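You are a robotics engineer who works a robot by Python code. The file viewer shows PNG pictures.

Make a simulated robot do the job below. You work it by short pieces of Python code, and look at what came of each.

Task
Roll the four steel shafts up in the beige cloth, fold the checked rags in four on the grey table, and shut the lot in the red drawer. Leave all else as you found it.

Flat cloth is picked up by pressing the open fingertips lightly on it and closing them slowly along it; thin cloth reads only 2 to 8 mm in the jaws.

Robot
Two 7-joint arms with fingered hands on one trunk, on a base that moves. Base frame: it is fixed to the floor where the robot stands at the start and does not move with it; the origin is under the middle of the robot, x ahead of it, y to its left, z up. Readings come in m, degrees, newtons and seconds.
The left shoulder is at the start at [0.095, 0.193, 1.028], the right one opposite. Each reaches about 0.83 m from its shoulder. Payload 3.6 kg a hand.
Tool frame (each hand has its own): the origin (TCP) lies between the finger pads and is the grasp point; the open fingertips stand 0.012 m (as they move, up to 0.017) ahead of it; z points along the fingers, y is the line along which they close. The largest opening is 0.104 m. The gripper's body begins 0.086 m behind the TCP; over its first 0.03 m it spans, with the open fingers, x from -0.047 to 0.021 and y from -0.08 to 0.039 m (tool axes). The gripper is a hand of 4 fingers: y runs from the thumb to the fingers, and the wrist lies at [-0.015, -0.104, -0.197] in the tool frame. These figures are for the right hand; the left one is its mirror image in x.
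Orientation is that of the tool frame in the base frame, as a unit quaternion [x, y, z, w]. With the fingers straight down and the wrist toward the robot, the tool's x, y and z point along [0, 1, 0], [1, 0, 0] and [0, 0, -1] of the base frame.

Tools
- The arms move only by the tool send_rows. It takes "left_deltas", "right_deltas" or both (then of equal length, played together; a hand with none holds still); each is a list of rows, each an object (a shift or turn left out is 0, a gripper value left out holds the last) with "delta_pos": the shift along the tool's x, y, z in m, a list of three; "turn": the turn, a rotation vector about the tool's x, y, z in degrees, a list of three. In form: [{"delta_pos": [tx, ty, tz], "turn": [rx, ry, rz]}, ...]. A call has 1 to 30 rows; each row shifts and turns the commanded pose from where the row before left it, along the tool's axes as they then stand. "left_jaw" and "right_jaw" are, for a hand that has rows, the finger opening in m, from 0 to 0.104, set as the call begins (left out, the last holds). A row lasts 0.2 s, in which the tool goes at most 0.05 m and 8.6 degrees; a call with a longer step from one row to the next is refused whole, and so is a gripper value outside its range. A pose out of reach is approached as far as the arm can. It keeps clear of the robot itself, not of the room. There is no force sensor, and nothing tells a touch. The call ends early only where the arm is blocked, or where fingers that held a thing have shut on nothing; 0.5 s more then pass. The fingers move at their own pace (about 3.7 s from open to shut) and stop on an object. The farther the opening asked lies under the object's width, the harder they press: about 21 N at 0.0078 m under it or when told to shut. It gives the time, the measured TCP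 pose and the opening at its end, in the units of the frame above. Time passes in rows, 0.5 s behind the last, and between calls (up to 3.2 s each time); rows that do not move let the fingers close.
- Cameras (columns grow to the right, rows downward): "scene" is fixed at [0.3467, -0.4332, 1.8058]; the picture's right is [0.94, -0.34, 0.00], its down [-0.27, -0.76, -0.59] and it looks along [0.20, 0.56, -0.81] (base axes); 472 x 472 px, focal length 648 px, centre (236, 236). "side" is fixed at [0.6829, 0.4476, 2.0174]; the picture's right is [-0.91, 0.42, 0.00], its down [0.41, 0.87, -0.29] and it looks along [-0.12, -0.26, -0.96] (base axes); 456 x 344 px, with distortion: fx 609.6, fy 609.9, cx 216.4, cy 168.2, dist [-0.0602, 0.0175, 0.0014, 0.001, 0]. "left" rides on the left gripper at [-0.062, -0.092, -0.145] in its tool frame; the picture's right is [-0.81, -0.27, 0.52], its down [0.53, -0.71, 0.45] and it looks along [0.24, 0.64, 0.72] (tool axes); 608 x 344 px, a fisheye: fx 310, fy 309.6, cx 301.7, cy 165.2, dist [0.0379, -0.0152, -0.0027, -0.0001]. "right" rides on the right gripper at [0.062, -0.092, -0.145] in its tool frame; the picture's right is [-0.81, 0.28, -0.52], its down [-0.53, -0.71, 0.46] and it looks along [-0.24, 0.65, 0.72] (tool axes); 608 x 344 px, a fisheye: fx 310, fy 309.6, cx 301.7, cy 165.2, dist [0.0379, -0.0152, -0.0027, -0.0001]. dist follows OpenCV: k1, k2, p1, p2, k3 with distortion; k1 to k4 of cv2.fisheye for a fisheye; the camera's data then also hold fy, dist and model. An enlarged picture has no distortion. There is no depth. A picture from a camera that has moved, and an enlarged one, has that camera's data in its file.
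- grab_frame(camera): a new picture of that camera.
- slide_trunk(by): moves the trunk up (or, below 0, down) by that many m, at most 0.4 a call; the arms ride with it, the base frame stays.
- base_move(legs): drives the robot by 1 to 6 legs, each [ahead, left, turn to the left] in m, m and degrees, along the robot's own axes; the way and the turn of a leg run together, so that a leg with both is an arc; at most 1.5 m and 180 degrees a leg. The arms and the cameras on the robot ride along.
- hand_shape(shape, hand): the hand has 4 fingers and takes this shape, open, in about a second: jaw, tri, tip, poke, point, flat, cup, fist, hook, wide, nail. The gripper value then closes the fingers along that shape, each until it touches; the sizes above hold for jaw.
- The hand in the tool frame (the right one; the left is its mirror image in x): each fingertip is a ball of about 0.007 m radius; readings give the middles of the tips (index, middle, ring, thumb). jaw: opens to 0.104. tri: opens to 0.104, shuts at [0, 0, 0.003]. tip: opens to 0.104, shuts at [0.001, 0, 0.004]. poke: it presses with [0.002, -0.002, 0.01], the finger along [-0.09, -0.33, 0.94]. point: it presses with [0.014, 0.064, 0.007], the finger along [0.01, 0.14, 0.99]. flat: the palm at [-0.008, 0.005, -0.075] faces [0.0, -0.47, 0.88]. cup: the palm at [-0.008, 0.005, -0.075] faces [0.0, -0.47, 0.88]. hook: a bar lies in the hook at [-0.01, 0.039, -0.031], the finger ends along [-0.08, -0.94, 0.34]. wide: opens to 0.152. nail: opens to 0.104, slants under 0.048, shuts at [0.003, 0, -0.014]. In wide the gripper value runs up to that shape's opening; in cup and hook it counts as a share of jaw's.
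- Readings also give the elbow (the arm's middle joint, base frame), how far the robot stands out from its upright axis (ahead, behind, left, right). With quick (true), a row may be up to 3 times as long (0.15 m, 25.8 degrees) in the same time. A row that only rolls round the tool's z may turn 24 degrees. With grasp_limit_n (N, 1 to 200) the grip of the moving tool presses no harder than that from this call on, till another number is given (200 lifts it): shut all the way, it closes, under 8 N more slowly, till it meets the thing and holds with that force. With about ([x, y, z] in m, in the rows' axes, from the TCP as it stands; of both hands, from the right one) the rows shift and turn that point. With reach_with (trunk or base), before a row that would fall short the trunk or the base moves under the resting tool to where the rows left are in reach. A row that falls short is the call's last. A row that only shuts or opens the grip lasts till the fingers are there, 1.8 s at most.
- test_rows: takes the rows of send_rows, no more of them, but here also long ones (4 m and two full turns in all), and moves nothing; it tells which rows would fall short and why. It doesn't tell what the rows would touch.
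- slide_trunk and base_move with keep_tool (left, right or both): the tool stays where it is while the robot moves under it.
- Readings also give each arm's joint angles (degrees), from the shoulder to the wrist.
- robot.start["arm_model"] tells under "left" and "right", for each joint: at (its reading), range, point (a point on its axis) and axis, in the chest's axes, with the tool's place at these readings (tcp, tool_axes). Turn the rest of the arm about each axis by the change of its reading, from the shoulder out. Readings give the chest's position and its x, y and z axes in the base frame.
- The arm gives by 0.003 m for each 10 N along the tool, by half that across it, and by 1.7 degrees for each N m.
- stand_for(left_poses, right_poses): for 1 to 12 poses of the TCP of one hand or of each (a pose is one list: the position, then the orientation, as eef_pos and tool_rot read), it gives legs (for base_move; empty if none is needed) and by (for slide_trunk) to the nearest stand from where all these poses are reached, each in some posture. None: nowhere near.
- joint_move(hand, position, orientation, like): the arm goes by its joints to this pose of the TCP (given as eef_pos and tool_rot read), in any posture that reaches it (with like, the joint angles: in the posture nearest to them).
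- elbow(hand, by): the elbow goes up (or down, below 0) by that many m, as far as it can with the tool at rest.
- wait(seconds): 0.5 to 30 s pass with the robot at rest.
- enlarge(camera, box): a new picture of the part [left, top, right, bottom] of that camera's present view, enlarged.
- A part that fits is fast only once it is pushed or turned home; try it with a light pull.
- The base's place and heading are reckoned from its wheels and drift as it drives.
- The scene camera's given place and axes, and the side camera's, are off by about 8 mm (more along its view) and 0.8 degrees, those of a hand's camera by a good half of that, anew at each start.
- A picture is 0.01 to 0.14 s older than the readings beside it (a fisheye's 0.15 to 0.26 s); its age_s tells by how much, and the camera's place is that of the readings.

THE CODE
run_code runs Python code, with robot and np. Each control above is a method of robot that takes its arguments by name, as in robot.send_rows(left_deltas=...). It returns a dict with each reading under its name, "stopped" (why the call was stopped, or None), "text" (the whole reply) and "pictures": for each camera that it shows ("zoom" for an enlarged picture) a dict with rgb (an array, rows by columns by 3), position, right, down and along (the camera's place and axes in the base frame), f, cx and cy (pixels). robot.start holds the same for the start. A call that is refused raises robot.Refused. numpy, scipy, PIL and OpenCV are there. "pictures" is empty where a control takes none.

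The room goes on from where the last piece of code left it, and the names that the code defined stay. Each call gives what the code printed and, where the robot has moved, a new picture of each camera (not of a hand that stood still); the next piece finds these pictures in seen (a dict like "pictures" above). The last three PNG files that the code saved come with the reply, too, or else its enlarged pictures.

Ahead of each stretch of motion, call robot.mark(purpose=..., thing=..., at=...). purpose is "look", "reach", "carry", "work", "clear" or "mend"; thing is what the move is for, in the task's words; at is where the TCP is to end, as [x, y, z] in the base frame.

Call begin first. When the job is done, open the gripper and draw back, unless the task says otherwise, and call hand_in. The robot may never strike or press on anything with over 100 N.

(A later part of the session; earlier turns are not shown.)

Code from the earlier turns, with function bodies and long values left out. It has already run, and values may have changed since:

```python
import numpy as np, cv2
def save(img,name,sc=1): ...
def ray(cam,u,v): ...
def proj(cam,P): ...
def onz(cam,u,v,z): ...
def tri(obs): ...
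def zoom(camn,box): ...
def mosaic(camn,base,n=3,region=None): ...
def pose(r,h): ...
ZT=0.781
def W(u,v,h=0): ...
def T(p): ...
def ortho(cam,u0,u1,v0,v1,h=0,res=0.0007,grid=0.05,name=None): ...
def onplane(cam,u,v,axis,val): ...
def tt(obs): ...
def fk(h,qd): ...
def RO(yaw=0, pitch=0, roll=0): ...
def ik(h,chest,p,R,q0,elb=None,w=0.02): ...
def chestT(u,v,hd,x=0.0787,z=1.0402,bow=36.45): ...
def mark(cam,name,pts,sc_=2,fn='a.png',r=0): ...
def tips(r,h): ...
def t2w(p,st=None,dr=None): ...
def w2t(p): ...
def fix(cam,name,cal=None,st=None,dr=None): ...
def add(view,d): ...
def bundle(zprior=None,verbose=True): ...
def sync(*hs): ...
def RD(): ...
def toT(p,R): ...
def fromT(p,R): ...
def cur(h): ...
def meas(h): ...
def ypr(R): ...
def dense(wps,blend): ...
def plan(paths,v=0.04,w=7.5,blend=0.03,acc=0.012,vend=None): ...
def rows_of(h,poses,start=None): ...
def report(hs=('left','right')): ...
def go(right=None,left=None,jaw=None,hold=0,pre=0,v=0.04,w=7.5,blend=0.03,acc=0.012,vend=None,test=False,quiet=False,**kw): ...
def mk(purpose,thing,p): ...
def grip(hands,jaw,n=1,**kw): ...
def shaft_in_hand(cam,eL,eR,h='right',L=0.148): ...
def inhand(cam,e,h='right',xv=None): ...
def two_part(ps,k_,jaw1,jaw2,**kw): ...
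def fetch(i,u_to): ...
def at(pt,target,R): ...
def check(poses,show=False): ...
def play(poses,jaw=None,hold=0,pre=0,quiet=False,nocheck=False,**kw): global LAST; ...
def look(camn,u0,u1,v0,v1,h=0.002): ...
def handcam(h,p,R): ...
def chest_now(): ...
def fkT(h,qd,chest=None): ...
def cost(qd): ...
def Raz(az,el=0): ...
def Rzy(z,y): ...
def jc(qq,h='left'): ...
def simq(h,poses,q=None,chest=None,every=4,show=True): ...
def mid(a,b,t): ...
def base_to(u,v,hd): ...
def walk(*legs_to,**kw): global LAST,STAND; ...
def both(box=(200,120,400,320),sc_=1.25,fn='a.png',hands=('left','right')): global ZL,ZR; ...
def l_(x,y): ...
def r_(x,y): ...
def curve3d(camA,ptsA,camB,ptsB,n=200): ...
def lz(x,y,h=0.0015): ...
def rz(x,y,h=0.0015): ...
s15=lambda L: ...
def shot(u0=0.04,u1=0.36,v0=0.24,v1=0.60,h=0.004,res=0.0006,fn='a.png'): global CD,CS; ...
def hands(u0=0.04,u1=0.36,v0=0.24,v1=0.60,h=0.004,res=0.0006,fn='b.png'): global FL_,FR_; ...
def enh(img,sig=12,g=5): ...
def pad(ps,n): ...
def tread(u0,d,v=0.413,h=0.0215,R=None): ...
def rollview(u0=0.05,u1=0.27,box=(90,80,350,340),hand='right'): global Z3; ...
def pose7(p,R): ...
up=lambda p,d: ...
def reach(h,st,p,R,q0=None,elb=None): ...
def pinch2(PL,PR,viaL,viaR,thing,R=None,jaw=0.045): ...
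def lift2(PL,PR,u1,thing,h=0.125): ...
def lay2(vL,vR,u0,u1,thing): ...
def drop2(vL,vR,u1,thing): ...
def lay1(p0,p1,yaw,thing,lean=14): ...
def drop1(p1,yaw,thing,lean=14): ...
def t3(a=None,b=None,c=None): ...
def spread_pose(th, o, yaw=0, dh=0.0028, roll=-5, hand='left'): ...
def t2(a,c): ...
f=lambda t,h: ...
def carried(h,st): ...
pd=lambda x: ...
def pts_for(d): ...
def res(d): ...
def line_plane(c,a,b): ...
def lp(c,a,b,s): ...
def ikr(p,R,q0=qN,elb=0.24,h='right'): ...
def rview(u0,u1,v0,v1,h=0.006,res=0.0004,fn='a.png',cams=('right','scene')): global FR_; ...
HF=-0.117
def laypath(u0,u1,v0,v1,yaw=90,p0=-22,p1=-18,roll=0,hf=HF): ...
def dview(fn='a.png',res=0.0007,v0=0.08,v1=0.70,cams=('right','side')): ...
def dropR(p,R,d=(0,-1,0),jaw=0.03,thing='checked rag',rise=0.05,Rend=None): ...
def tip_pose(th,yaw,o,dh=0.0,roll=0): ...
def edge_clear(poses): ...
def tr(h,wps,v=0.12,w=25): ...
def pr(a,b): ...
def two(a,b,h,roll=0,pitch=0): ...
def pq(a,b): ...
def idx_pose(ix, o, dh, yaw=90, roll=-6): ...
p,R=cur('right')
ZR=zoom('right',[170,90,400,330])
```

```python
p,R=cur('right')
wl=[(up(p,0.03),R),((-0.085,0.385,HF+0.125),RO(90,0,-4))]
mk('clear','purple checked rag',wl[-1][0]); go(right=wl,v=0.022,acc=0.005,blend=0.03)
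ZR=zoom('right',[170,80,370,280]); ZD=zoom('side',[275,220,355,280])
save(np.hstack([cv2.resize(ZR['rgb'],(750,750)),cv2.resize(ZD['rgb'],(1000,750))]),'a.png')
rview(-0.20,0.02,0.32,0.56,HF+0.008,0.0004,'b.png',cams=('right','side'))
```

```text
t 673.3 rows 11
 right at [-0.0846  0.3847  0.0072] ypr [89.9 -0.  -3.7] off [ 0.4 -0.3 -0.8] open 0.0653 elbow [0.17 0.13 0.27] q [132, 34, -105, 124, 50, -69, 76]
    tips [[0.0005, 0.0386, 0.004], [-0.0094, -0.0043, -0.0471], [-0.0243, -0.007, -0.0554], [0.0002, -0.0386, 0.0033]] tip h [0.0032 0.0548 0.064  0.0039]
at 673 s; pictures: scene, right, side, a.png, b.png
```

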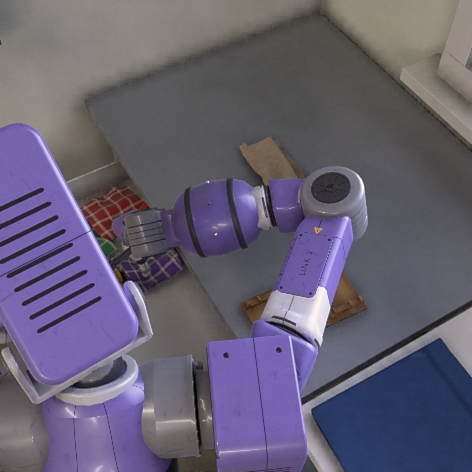

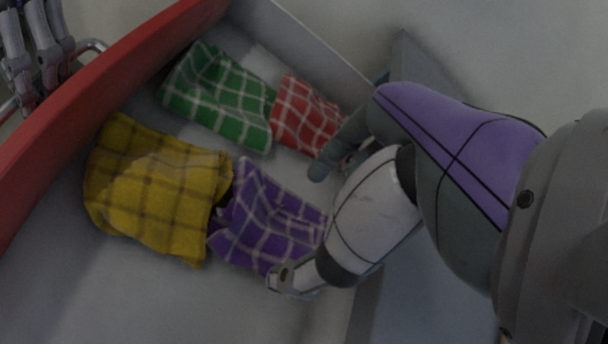

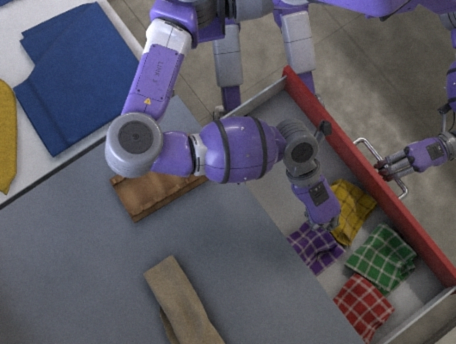

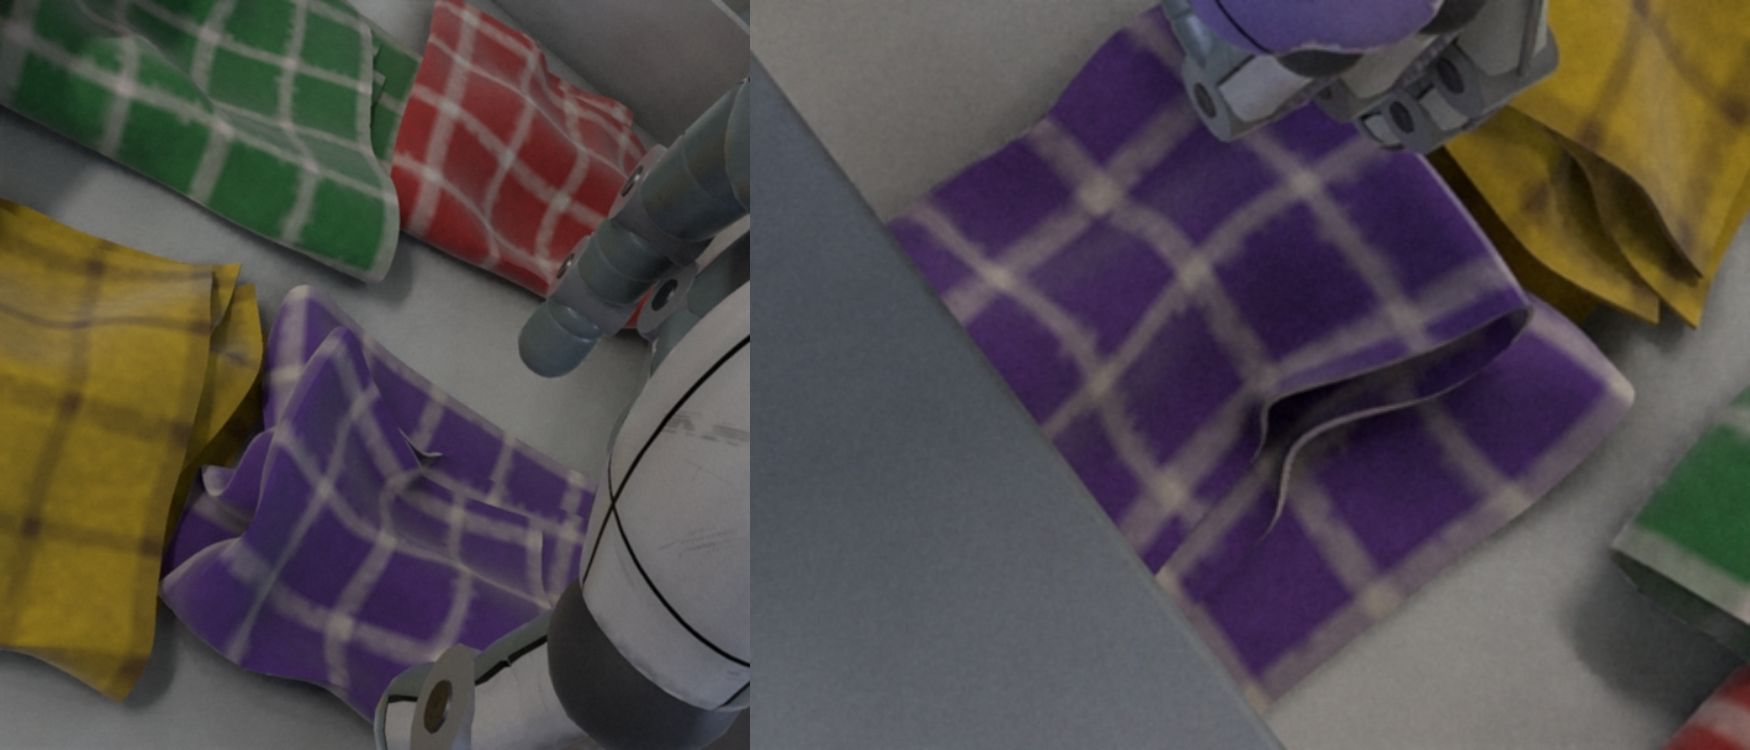

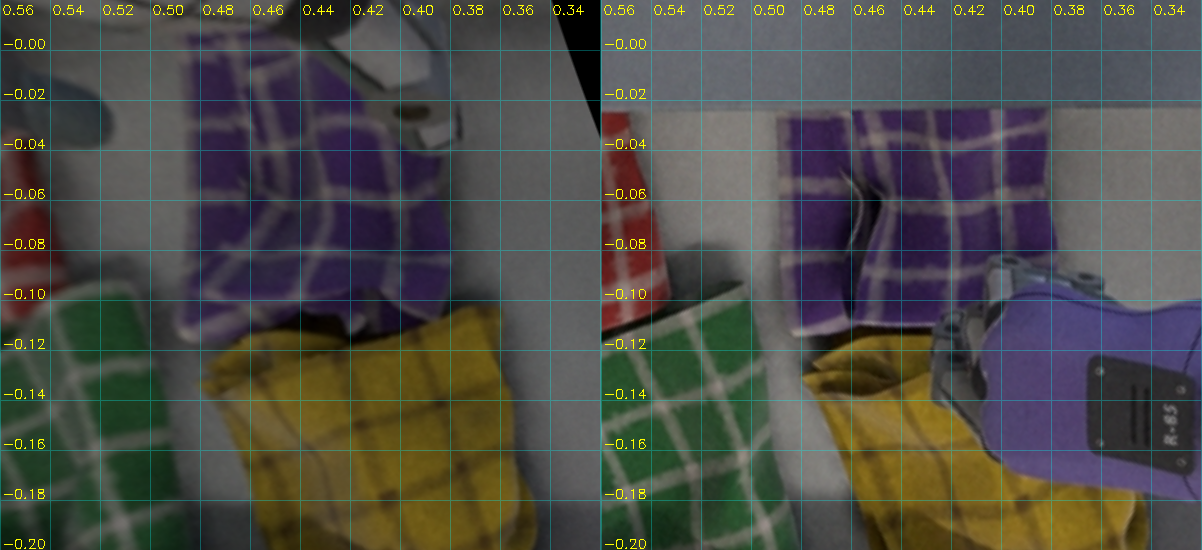

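```python
fr=fix(ZR,'right'); fs=fix(ZD,'side'); print(ZD['rgb'].shape)
def pr2(a,b): 
    H,Wd=fs['rgb'].shape[:2]
    return tt([(fr,a[0]*608/750,a[1]*608/750),(fs,b[0]*Wd/1000,b[1]*H/750)])
for nm,(a,b) in dict(top=((337,328),(780,312)),bot=((298,287),(882,395)),g1=((322,490),(555,183)),g2=((352,400),(655,325)),g3=((388,535),(443,270)),g4=((398,483),(515,385)),g5=((458,565),(350,380)),g6=((340,628),(348,193)),g7=((455,518),(425,495))).items():
    p,e=pr2(a,b); print(nm,np.round(p[:2],3),'h',round(p[2]-HF,4),e)
```

```text
(347, 456, 3)
top [-0.103  0.462] h 0.0334 [0.0014, 0.0014]
bot [-0.114  0.484] h 0.0108 [0.0013, 0.0013]
g1 [-0.086  0.421] h 0.0277 [0.001, 0.001]
g2 [-0.086  0.452] h 0.023 [0.0022, 0.0022]
g3 [-0.061  0.422] h 0.0225 [0.0017, 0.0017]
g4 [-0.061  0.445] h 0.0117 [0.0008, 0.0008]
g5 [-0.037  0.428] h 0.0183 [0.0016, 0.0016]
g6 [-0.059  0.4  ] h 0.0075 [0.001, 0.001]
g7 [-0.037  0.451] h 0.0039 [0.0002, 0.0002]
at 673 s; pictures: none, as the robot has not moved
```

```python
TH_=np.array([-0.074,0.396,-0.1085])
Q1=tip_pose(TH_,90,0.033,dh=-0.0007,roll=-5); Q2=tip_pose(TH_,90,0.064,dh=-0.0007,roll=-5)
print(Q1[0],ypr(Q1[1]),Q2[0])
mk('mend','purple checked rag',Q1[0]); go(right=[(up(Q1[0],0.045),Q1[1]),Q1],jaw=0.033,v=0.016,acc=0.005,vend=0.0015,blend=0.02)
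ZR=zoom('right',[170,90,400,330]); save(ZR['rgb'],'a.png')
```

```text
[-0.0743  0.42   -0.1054] [90.     -0.3581 -5.    ] [-0.0743  0.4355 -0.1054]
t 676.8 rows 15
 right at [-0.0744  0.4204 -0.1041] ypr [90.1 -0.4 -4.6] off [-0.1  0.4  1.3] open 0.0315 elbow [0.15 0.14 0.2 ] q [119, 28, -111, 109, 35, -59, 77]
    tips [[-0.0006, 0.0223, 0.0035], [-0.0094, -0.0043, -0.0471], [-0.0243, -0.007, -0.0554], [-0.0001, -0.0242, 0.0024]] tip h [-0.1074 -0.0564 -0.047  -0.1067]
at 677 s; pictures: scene, right, side, a.png
```

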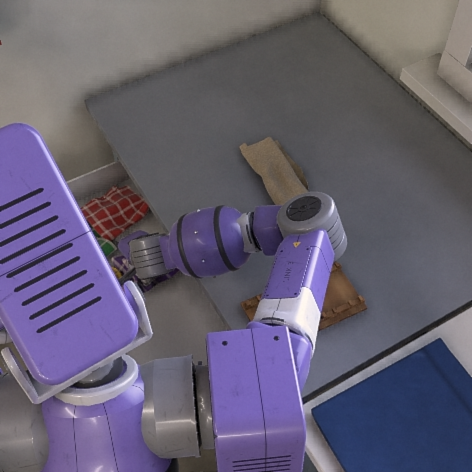

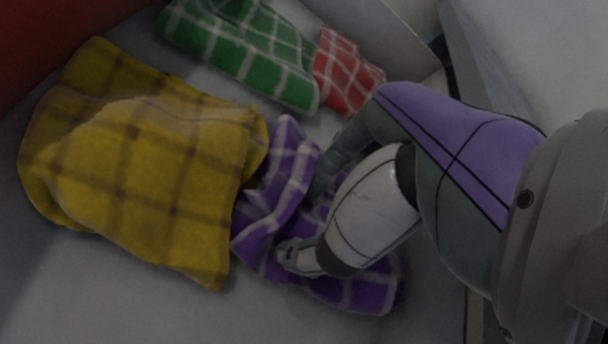

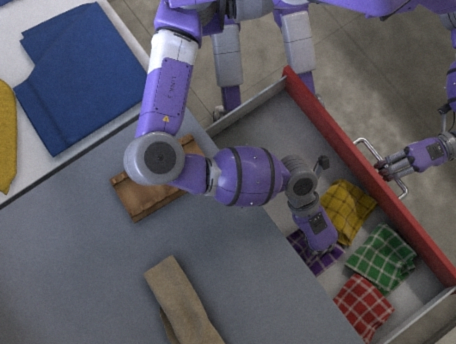

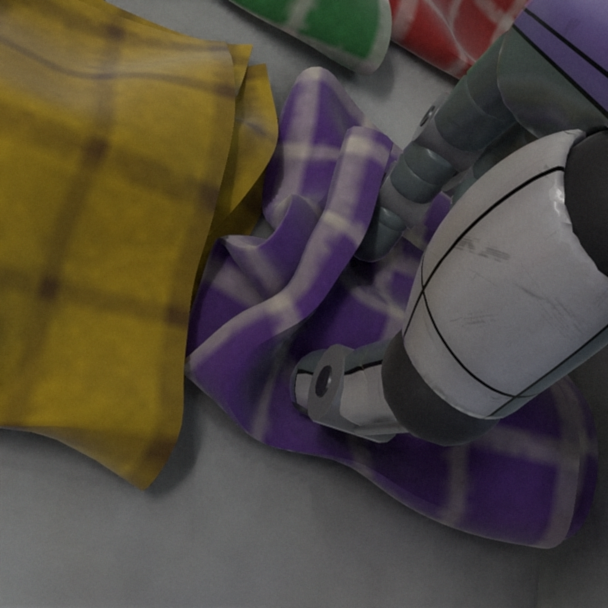

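```python
ps=[(Q1[0]+(Q2[0]-Q1[0])*t+[0,0,0.0003],mid(Q1[1],Q2[1],t)) for t in np.linspace(0,1,7)[1:]]
mk('mend','purple checked rag',Q2[0]); play({'right':ps},jaw=0.064,hold=1)
ZR=zoom('right',[170,90,400,330]); save(ZR['rgb'],'a.png')
rview(-0.20,0.02,0.32,0.56,HF+0.008,0.0004,'b.png',cams=('right','side'))
```

```text
t 678.7 rows 7
 right at [-0.0747  0.436  -0.1047] ypr [90.1 -0.5 -4.8] off [-0.4  0.5  0.4] open 0.0315 elbow [0.15 0.15 0.2 ] q [119, 26, -110, 105, 36, -58, 75]
    tips [[0.0011, 0.022, 0.0033], [-0.0092, -0.0038, -0.0538], [-0.0248, -0.0064, -0.0625], [0.0008, -0.0212, 0.003]] tip h [-0.1079 -0.0504 -0.0404 -0.108 ]
at 679 s; pictures: scene, right, side, a.png, b.png
```

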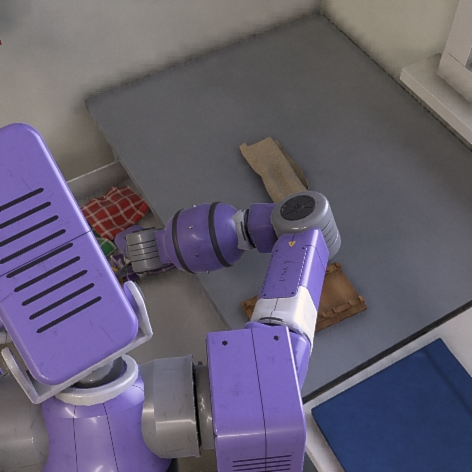

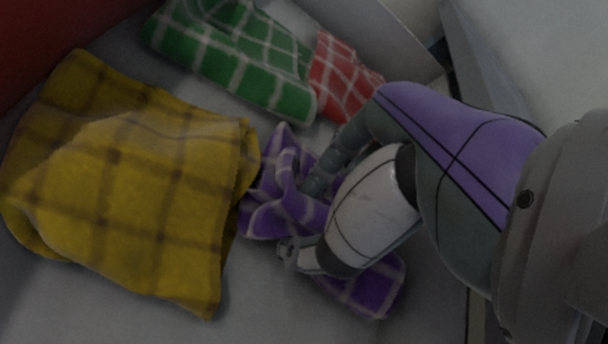

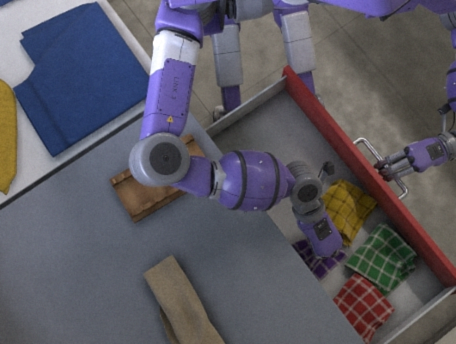

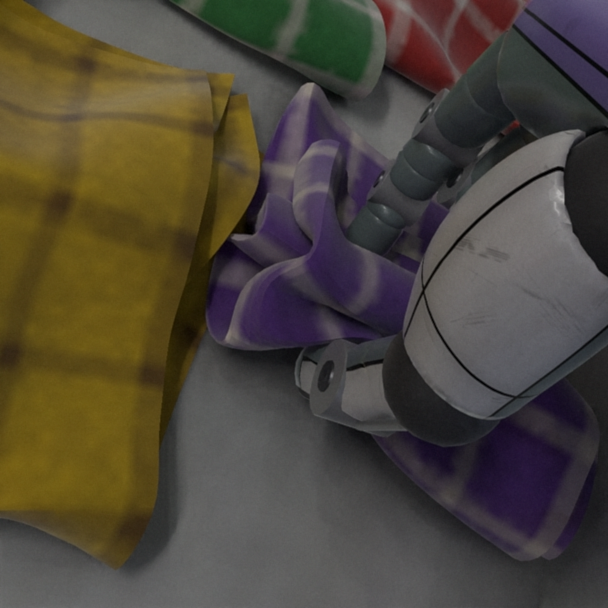

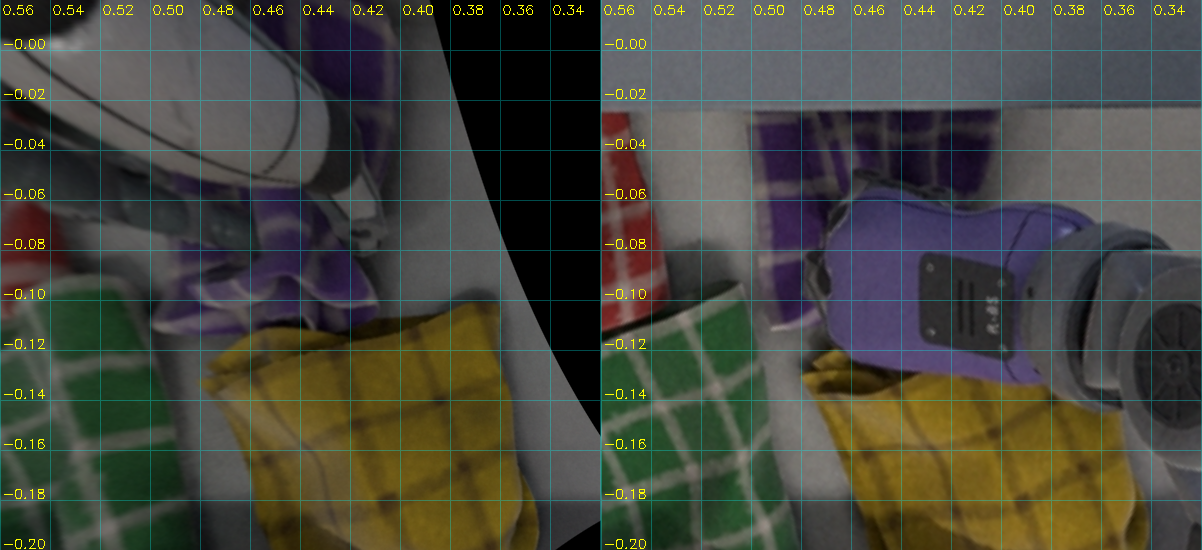

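```python
p,R=cur('right')
wl=[(up(p,0.025),R),((-0.074,0.42,HF+0.085),RO(90,0,-5))]
mk('mend','purple checked rag',wl[-1][0]); go(right=wl,jaw=0.02,v=0.018,acc=0.005,blend=0.02)
ZR=zoom('right',[170,90,380,300]); ZD=zoom('side',[275,220,355,280])
save(np.hstack([cv2.resize(ZR['rgb'],(750,750)),cv2.resize(ZD['rgb'],(1000,750))]),'a.png')
rview(-0.20,0.02,0.32,0.56,HF+0.008,0.0004,'b.png',cams=('right','side'))
```

```text
t 680.8 rows 8
 right at [-0.0733  0.42   -0.0327] ypr [90.   0.  -4.8] off [ 0.7 -0.  -0.7] open 0.0104 elbow [0.16 0.14 0.25] q [128, 30, -108, 114, 46, -63, 73]
    tips [[0.001, 0.0132, 0.0033], [-0.0089, -0.0039, -0.0501], [-0.025, -0.0069, -0.0579], [0.0007, -0.0121, 0.003]] tip h [-0.0361  0.018   0.0271 -0.0357]
at 681 s; pictures: scene, right, side, a.png, b.png
```

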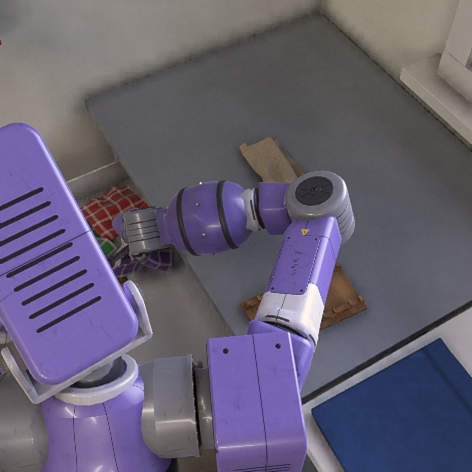

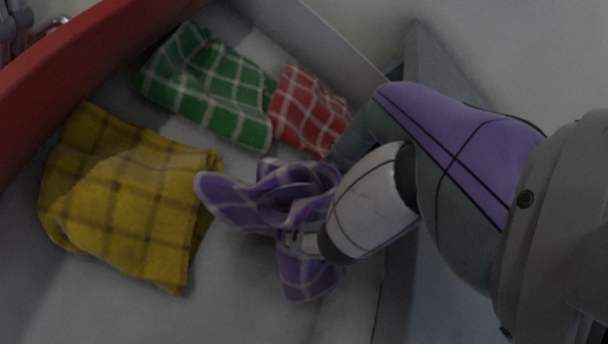

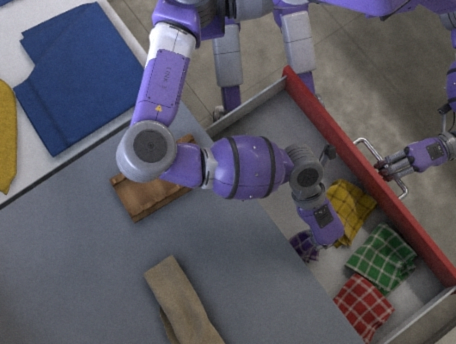

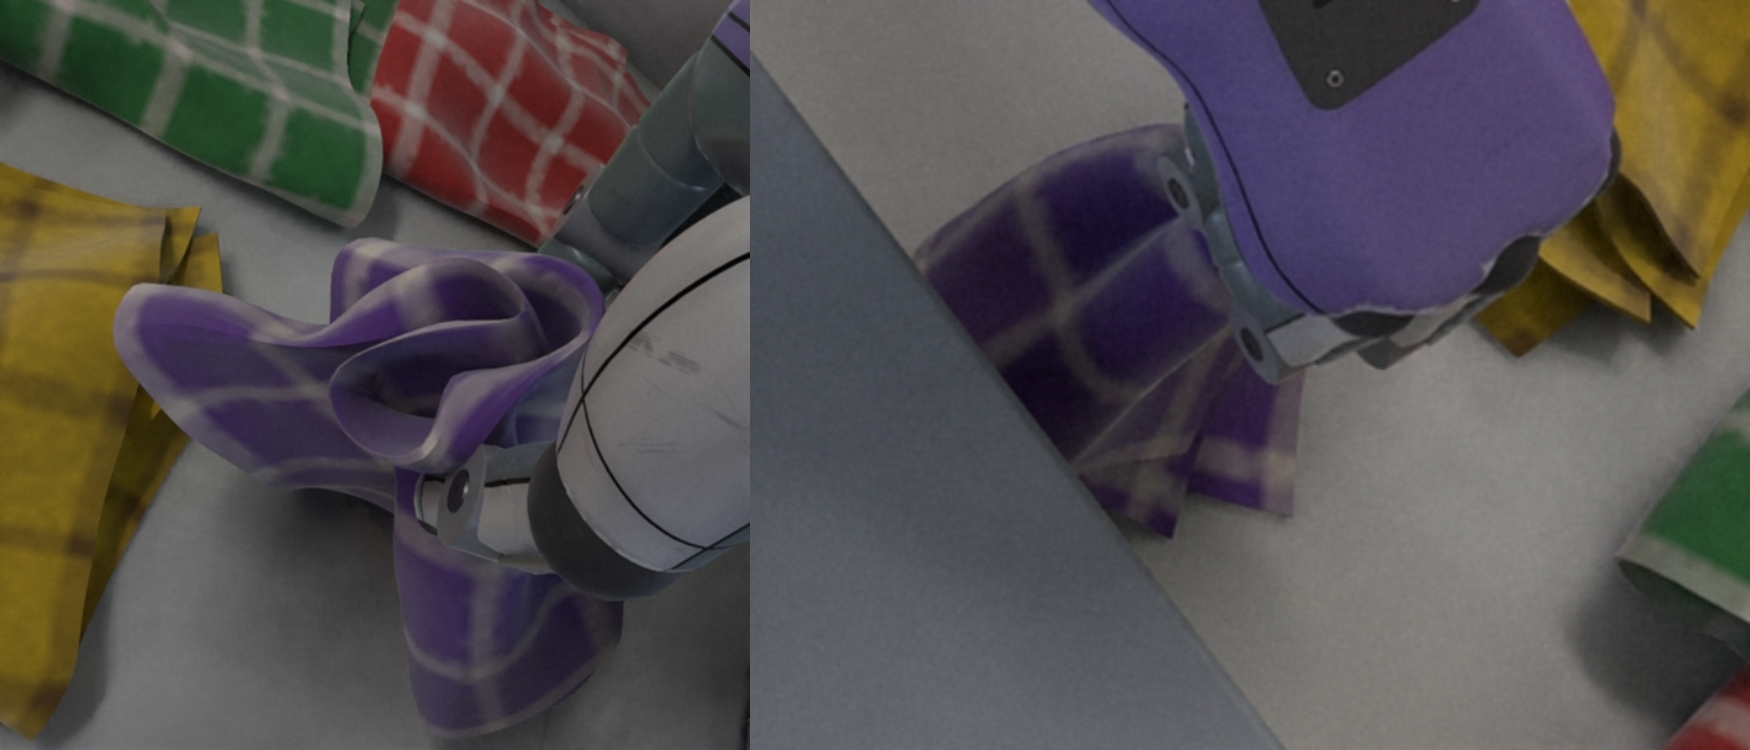

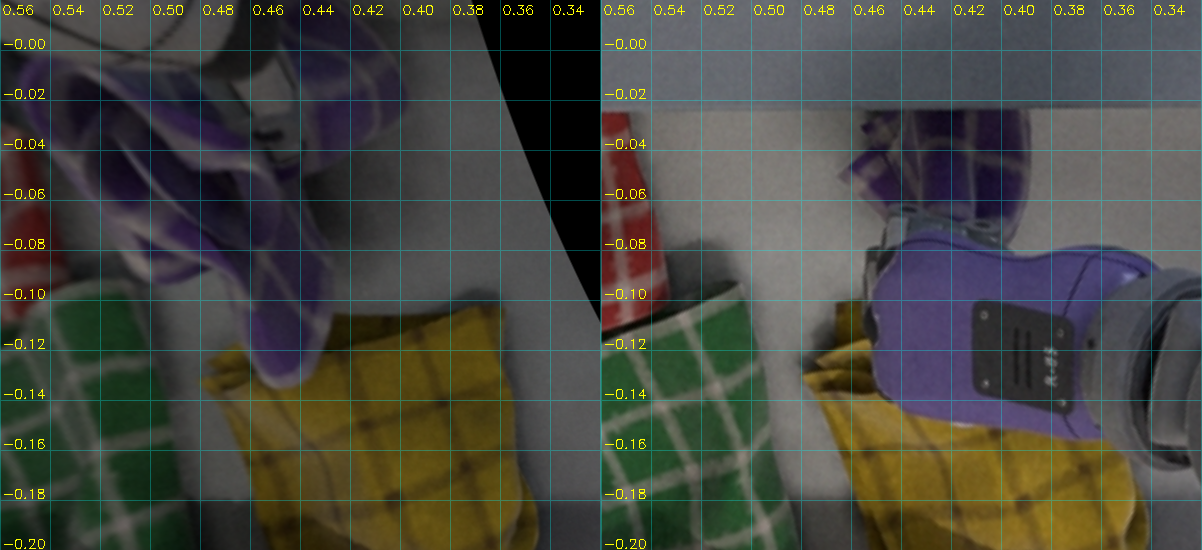

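```python
Rl=RO(90,-0.8,-3)
wl2=[((-0.090,0.424,HF+0.06),RO(90,0,-2)),((-0.087,0.428,HF+0.035),Rl),((-0.080,0.43,HF+0.0155),Rl)]
mk('mend','purple checked rag',wl2[-1][0]); go(right=wl2,v=0.012,acc=0.004,vend=0.0015,blend=0.02)
ZR=zoom('right',[170,90,400,330]); save(ZR['rgb'],'a.png')
rview(-0.20,0.02,0.32,0.56,HF+0.008,0.0004,'b.png',cams=('right','side'))
```

```text
t 684.0 rows 12
 right at [-0.0804  0.4299 -0.1021] ypr [90.2 -0.9 -3. ] off [-0.4 -0.1 -0.6] open 0.0117 elbow [0.15 0.15 0.2 ] q [119, 27, -110, 107, 36, -57, 77]
    tips [[0.001, 0.0132, 0.0033], [-0.0083, -0.0038, -0.0479], [-0.0248, -0.0073, -0.0571], [0.0007, -0.0121, 0.003]] tip h [-0.1052 -0.0539 -0.0439 -0.1053]
at 684 s; pictures: scene, right, side, a.png, b.png
```

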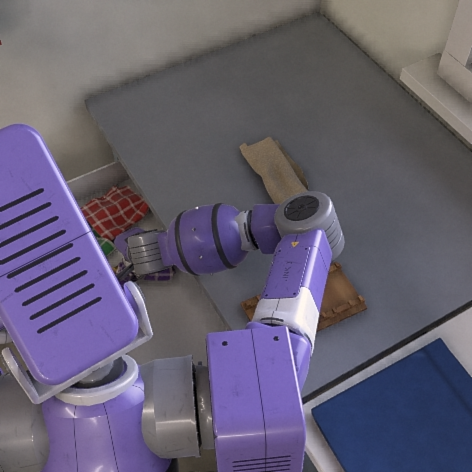

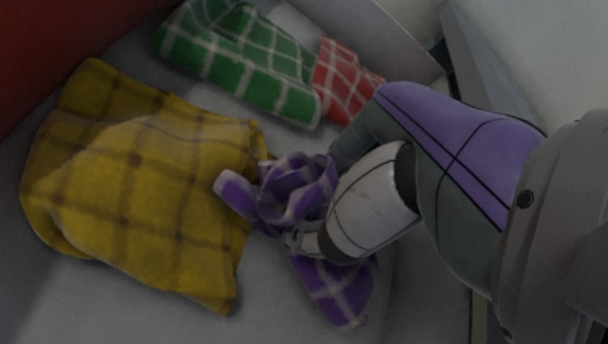

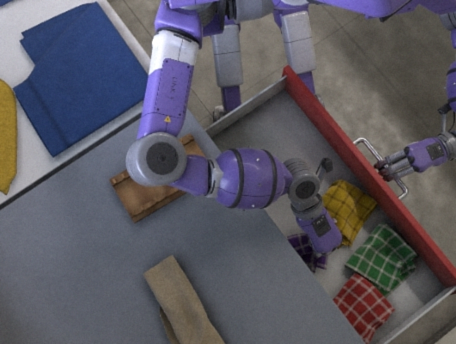

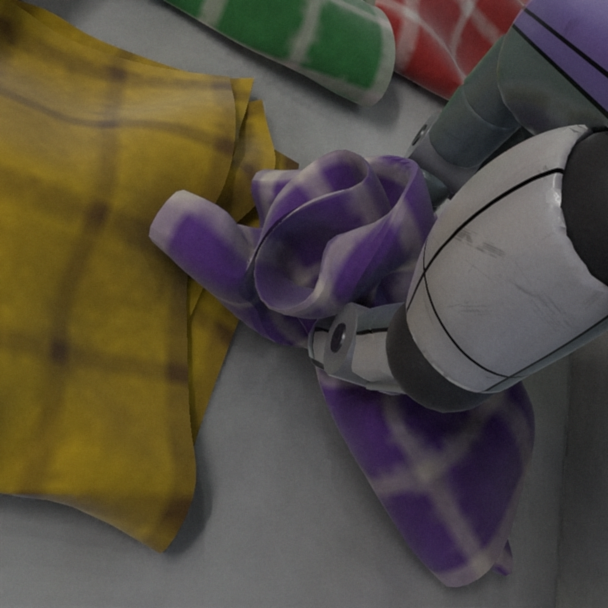

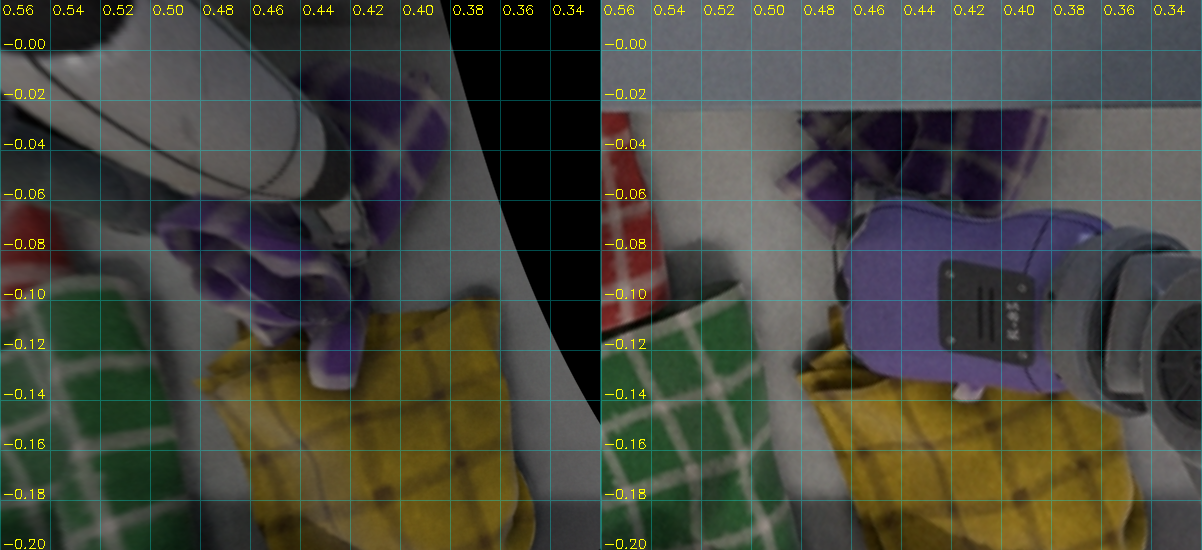

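```python
p,R=cur('right')
mk('mend','purple checked rag',up(p,-0.0028)); play({'right':[(up(p,-0.0015),R),(up(p,-0.0028),R)]})
grip(['right'],0.066,n=10)
ZR=zoom('right',[170,90,400,330]); save(ZR['rgb'],'a.png')
rview(-0.20,0.02,0.32,0.56,HF+0.008,0.0004,'b.png',cams=('right','side'))
```

```text
t 684.9 rows 2
 right at [-0.0803  0.4306 -0.104 ] ypr [90.2 -1.  -3. ] off [-0.3  0.6  0.3] open 0.0117 elbow [0.15 0.15 0.2 ] q [119, 27, -110, 107, 35, -57, 77]
    tips [[0.0008, 0.012, 0.0044], [-0.0083, -0.0038, -0.0479], [-0.0248, -0.0073, -0.0571], [0.0007, -0.0121, 0.003]] tip h [-0.1082 -0.0558 -0.0458 -0.1072]
t 687.9 rows 10
 right at [-0.0801  0.4308 -0.1047] ypr [90.1 -1.1 -2.9] off [-0.1  0.8 -0.4] open 0.0694 elbow [0.15 0.15 0.2 ] q [119, 27, -110, 107, 35, -57, 77]
    tips [[0.0001, 0.0398, 0.0039], [-0.0097, -0.0041, -0.0468], [-0.0254, -0.0073, -0.0555], [0.0, -0.0408, 0.0038]] tip h [-0.1078 -0.0576 -0.0482 -0.1093]
at 688 s; pictures: scene, right, side, a.png, b.png
```

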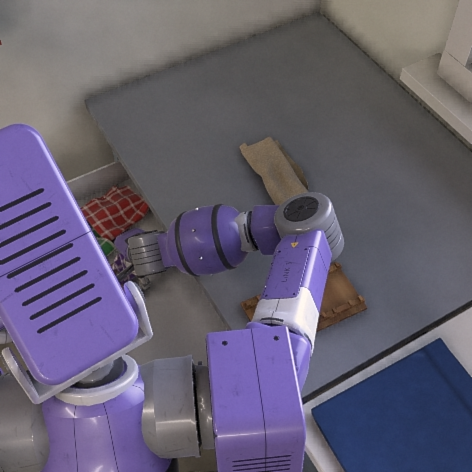

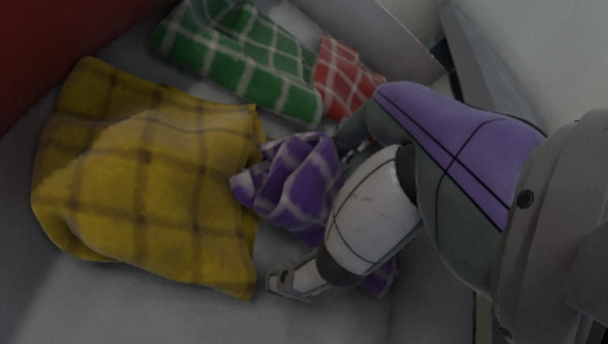

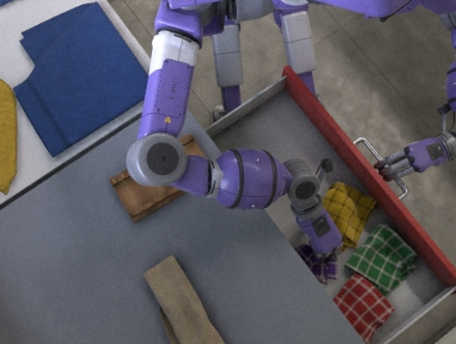

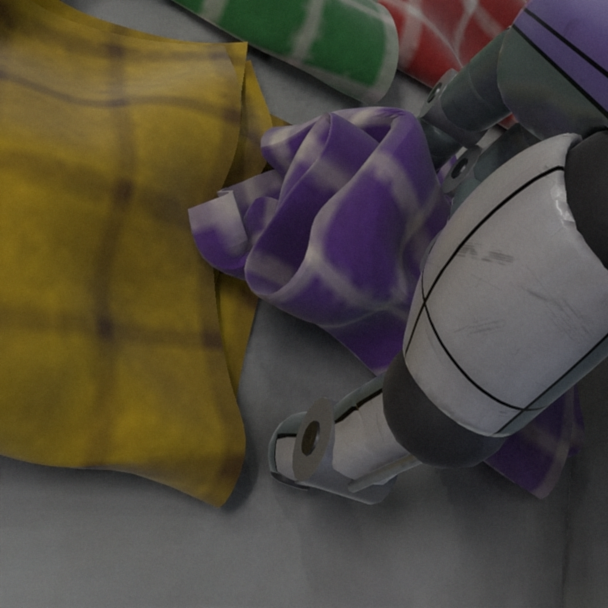

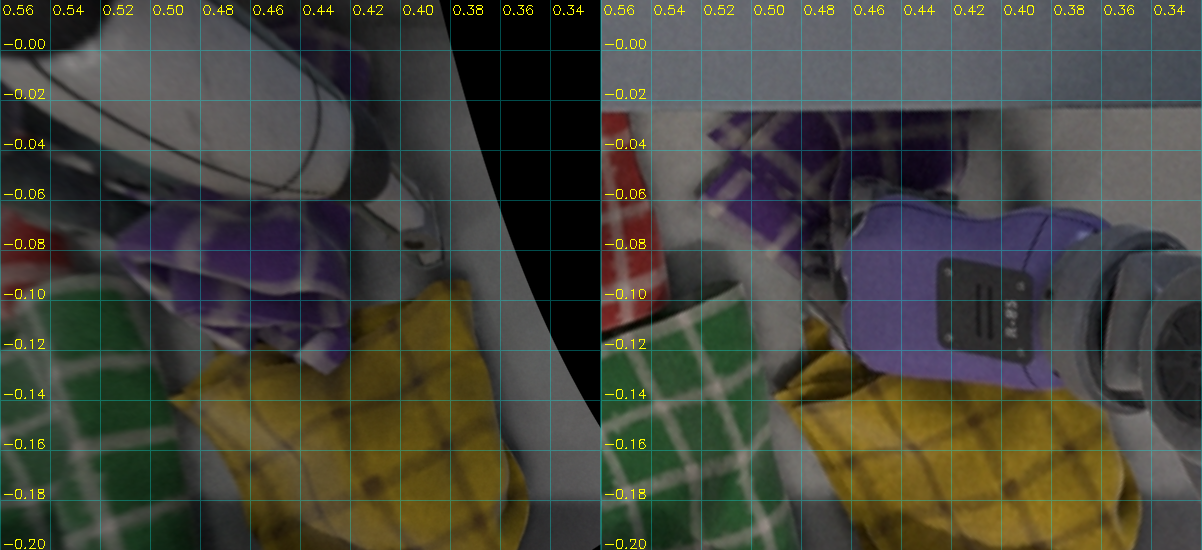

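```python
p,R=cur('right')
wl=[(up(p,0.045)+[0,0.003,0],R),((-0.085,0.375,HF+0.135),RO(90,0,-3))]
mk('mend','purple checked rag',wl[-1][0]); go(right=wl,v=0.022,acc=0.005,blend=0.03)
ZR=zoom('right',[180,90,360,270]); ZD=zoom('side',[280,225,360,285])
save(np.hstack([cv2.resize(ZR['rgb'],(750,750)),cv2.resize(ZD['rgb'],(1000,750))]),'a.png')
rview(-0.20,0.02,0.32,0.56,HF+0.008,0.0004,'b.png',cams=('right','side'))
```

```text
t 690.3 rows 11
 right at [-0.0853  0.375   0.0173] ypr [90.2 -0.2 -2.8] off [-0.3 -0.  -0.7] open 0.0707 elbow [0.18 0.12 0.28] q [134, 35, -105, 126, 51, -68, 77]
    tips [[0.0001, 0.04, 0.0042], [-0.0097, -0.0041, -0.0468], [-0.0254, -0.0073, -0.0555], [0.0, -0.0408, 0.0038]] tip h [0.0133 0.0645 0.0739 0.0133]
at 690 s; pictures: scene, right, side, a.png, b.png
```

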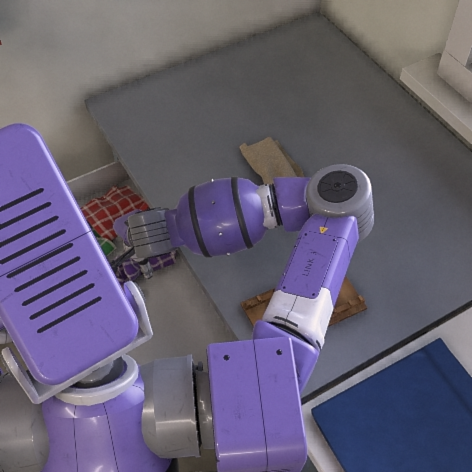

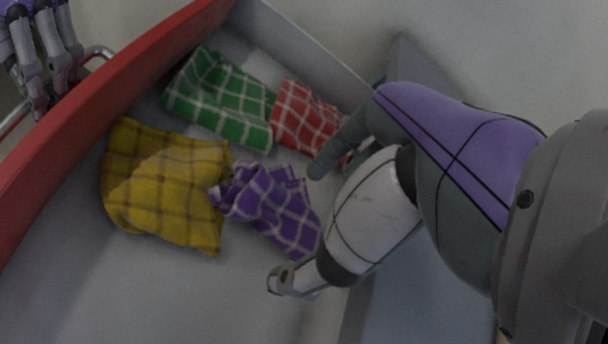

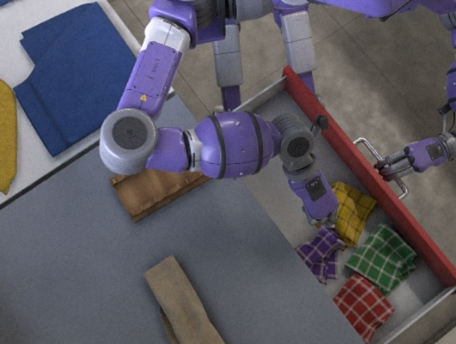

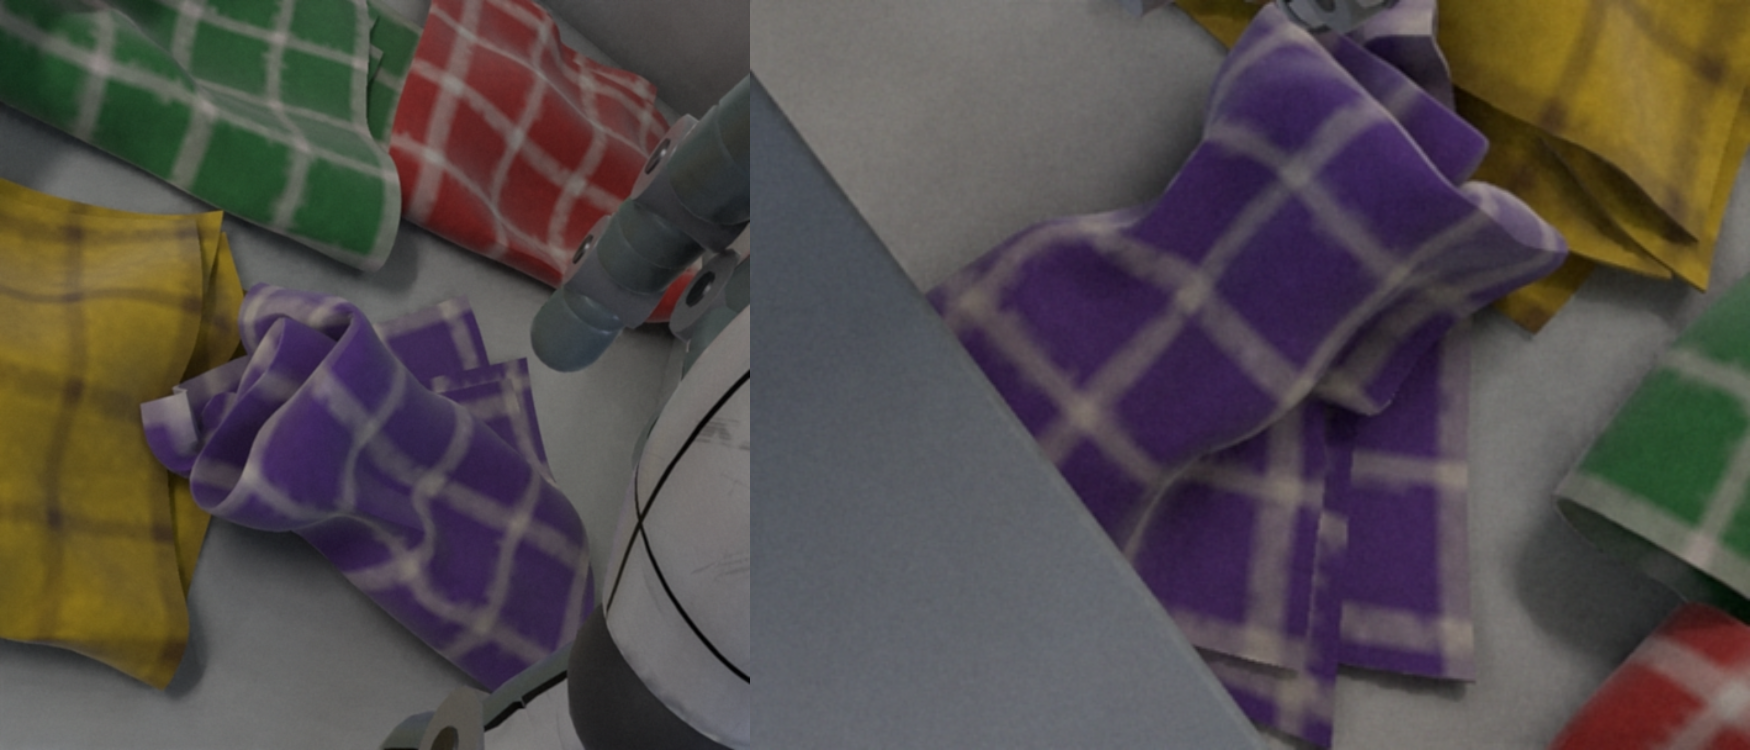

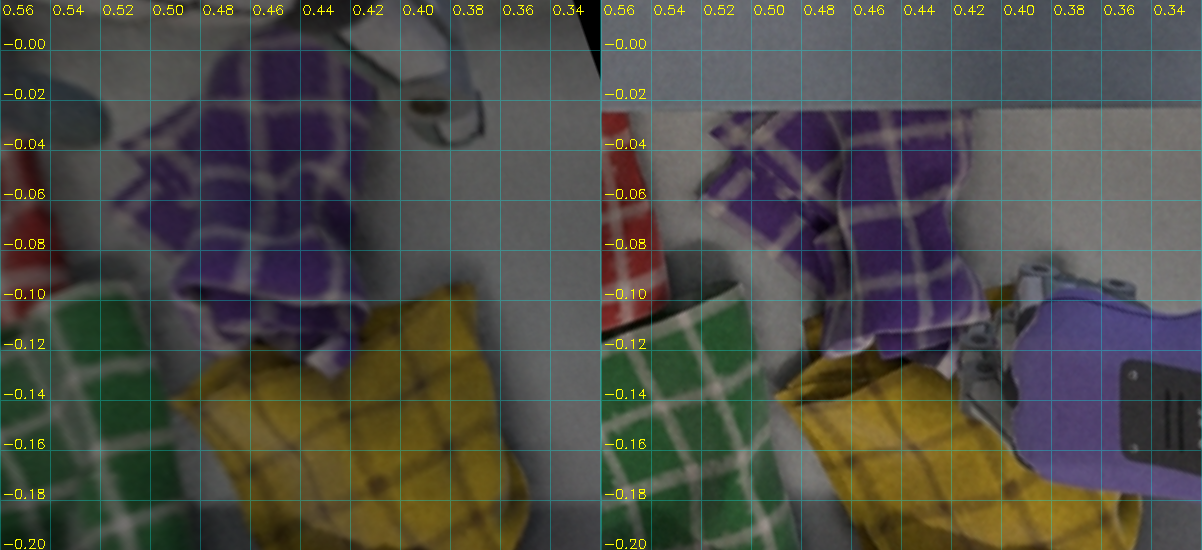

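```python
fr=fix(ZR,'right'); fs=fix(ZD,'side')
for nm,(a,b) in dict(t2s1=((365,432),(545,175)),t2s2=((432,485),(440,295)),t2s3=((517,525),(335,410)),t3s1=((400,385),(650,275)),t3s2=((465,420),(555,390)),
   t1s2=((410,572),(340,228)),t1s3=((482,628),(222,300)),t1s1=((348,505),(465,128)),t1s0=((250,480),(525,25)),t3s0=((358,310),(730,185)),topc=((255,288),(815,255)),C4=((466,297),(722,680)),C2=((527,358),(585,745)),inner=((285,320),(735,150))).items():
    p,e=pr2(a,b); print(nm,np.round(p[:2],3),'h',round(p[2]-HF,4),e)
for nm,a in dict(cr0=(195,490),cr1=(290,532),cr2=(352,578),cr3=(420,635),cr4=(490,690),botc=(142,402)).items():
    print(nm,[np.round(T(onz(fr,a[0]*608/750,a[1]*608/750,ZT+HF+h))[:2],3).tolist() for h in(0.003,0.012,0.025)])
ZS=zoom('scene',[110,230,190,300]); save(ZS['rgb'],'a.png',1.6)
```

```text
t2s1 [-0.084  0.435] h 0.0406 [0.0012, 0.0012]
t2s2 [-0.059  0.44 ] h 0.0284 [0.001, 0.001]
t2s3 [-0.031  0.446] h 0.0266 [0.0006, 0.0006]
t3s1 [-0.084  0.456] h 0.0395 [0.0037, 0.0037]
t3s2 [-0.061  0.463] h 0.0325 [0.0027, 0.0027]
t1s2 [-0.053  0.42 ] h 0.021 [0.0006, 0.0006]
t1s3 [-0.028  0.418] h 0.0194 [0.0004, 0.0004]
t1s1 [-0.079  0.419] h 0.0342 [0.0007, 0.0007]
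t1s0 [-0.101  0.411] h 0.032 [0.0024, 0.0024]
t3s0 [-0.104  0.454] h 0.0552 [0.0006, 0.0006]
topc [-0.121  0.472] h 0.0135 [0.0011, 0.0011]
C4 [-0.062  0.522] h 0.004 [0.0006, 0.0006]
C2 [-0.035  0.517] h 0.0031 [0.0002, 0.0002]
inner [-0.114  0.45 ] h 0.0397 [0.001, 0.001]
cr0 [[-0.108, 0.418], [-0.11, 0.414], [-0.112, 0.407]]
cr1 [[-0.081, 0.422], [-0.084, 0.417], [-0.087, 0.411]]
cr2 [[-0.061, 0.42], [-0.064, 0.415], [-0.068, 0.409]]
cr3 [[-0.037, 0.416], [-0.041, 0.412], [-0.047, 0.405]]
cr4 [[-0.012, 0.413], [-0.017, 0.408], [-0.024, 0.402]]
botc [[-0.131, 0.432], [-0.131, 0.427], [-0.133, 0.419]]
at 690 s; pictures: a.png
```

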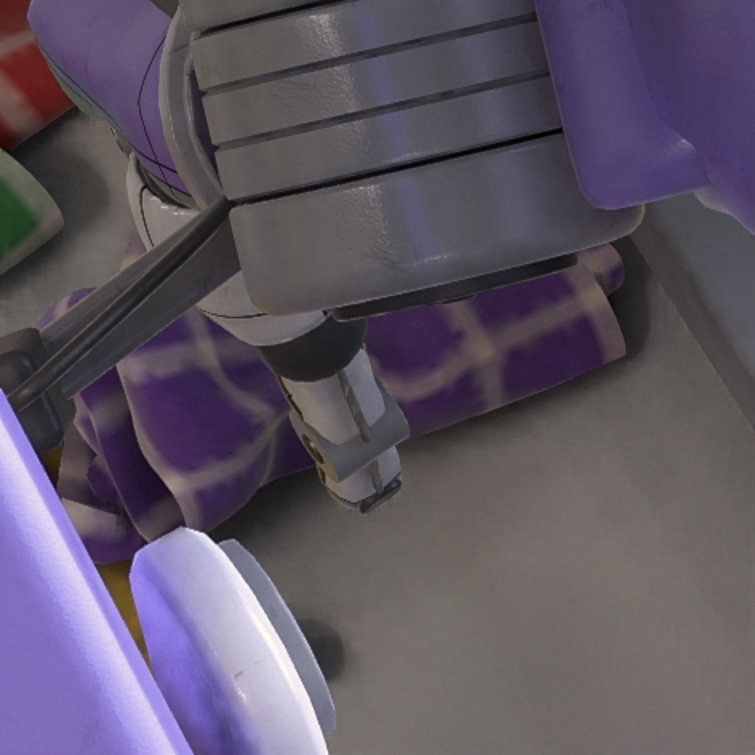

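```python
TH_=np.array([-0.062,0.392,-0.1112])
Q1=tip_pose(TH_,90,0.022,dh=0.0025,roll=-6); print(Q1[0],ypr(Q1[1]),edge_clear([Q1]))
wl=[(up(Q1[0],0.055),Q1[1]),Q1]
print(tr('right',wl+[((-0.065,0.36,HF+0.07),RO(90,0,-6)),((-0.065,0.285,HF+0.018),RO(90,0,-6))]))
mk('mend','purple checked rag',Q1[0]); go(right=wl,jaw=0.022,v=0.011,acc=0.005,vend=0.0015,blend=0.02)
ZR=zoom('right',[170,90,400,330]); save(ZR['rgb'],'a.png')
```

```text
[-0.0623  0.4101 -0.1065] [90.     -5.4038 -6.    ] [0.023]
every row is in reach
t 693.9 rows 17
 right at [-0.0635  0.4105 -0.1045] ypr [90.  -5.5 -5.7] off [-1.2  0.3  2. ] open 0.0216 elbow [0.16 0.13 0.19] q [118, 32, -112, 114, 25, -61, 82]
    tips [[-0.0003, 0.0183, 0.0036], [-0.0084, -0.0032, -0.047], [-0.0254, -0.0073, -0.0555], [-0.001, -0.0195, 0.003]] tip h [-0.1063 -0.0574 -0.0477 -0.1092]
at 694 s; pictures: scene, right, side, a.png
```

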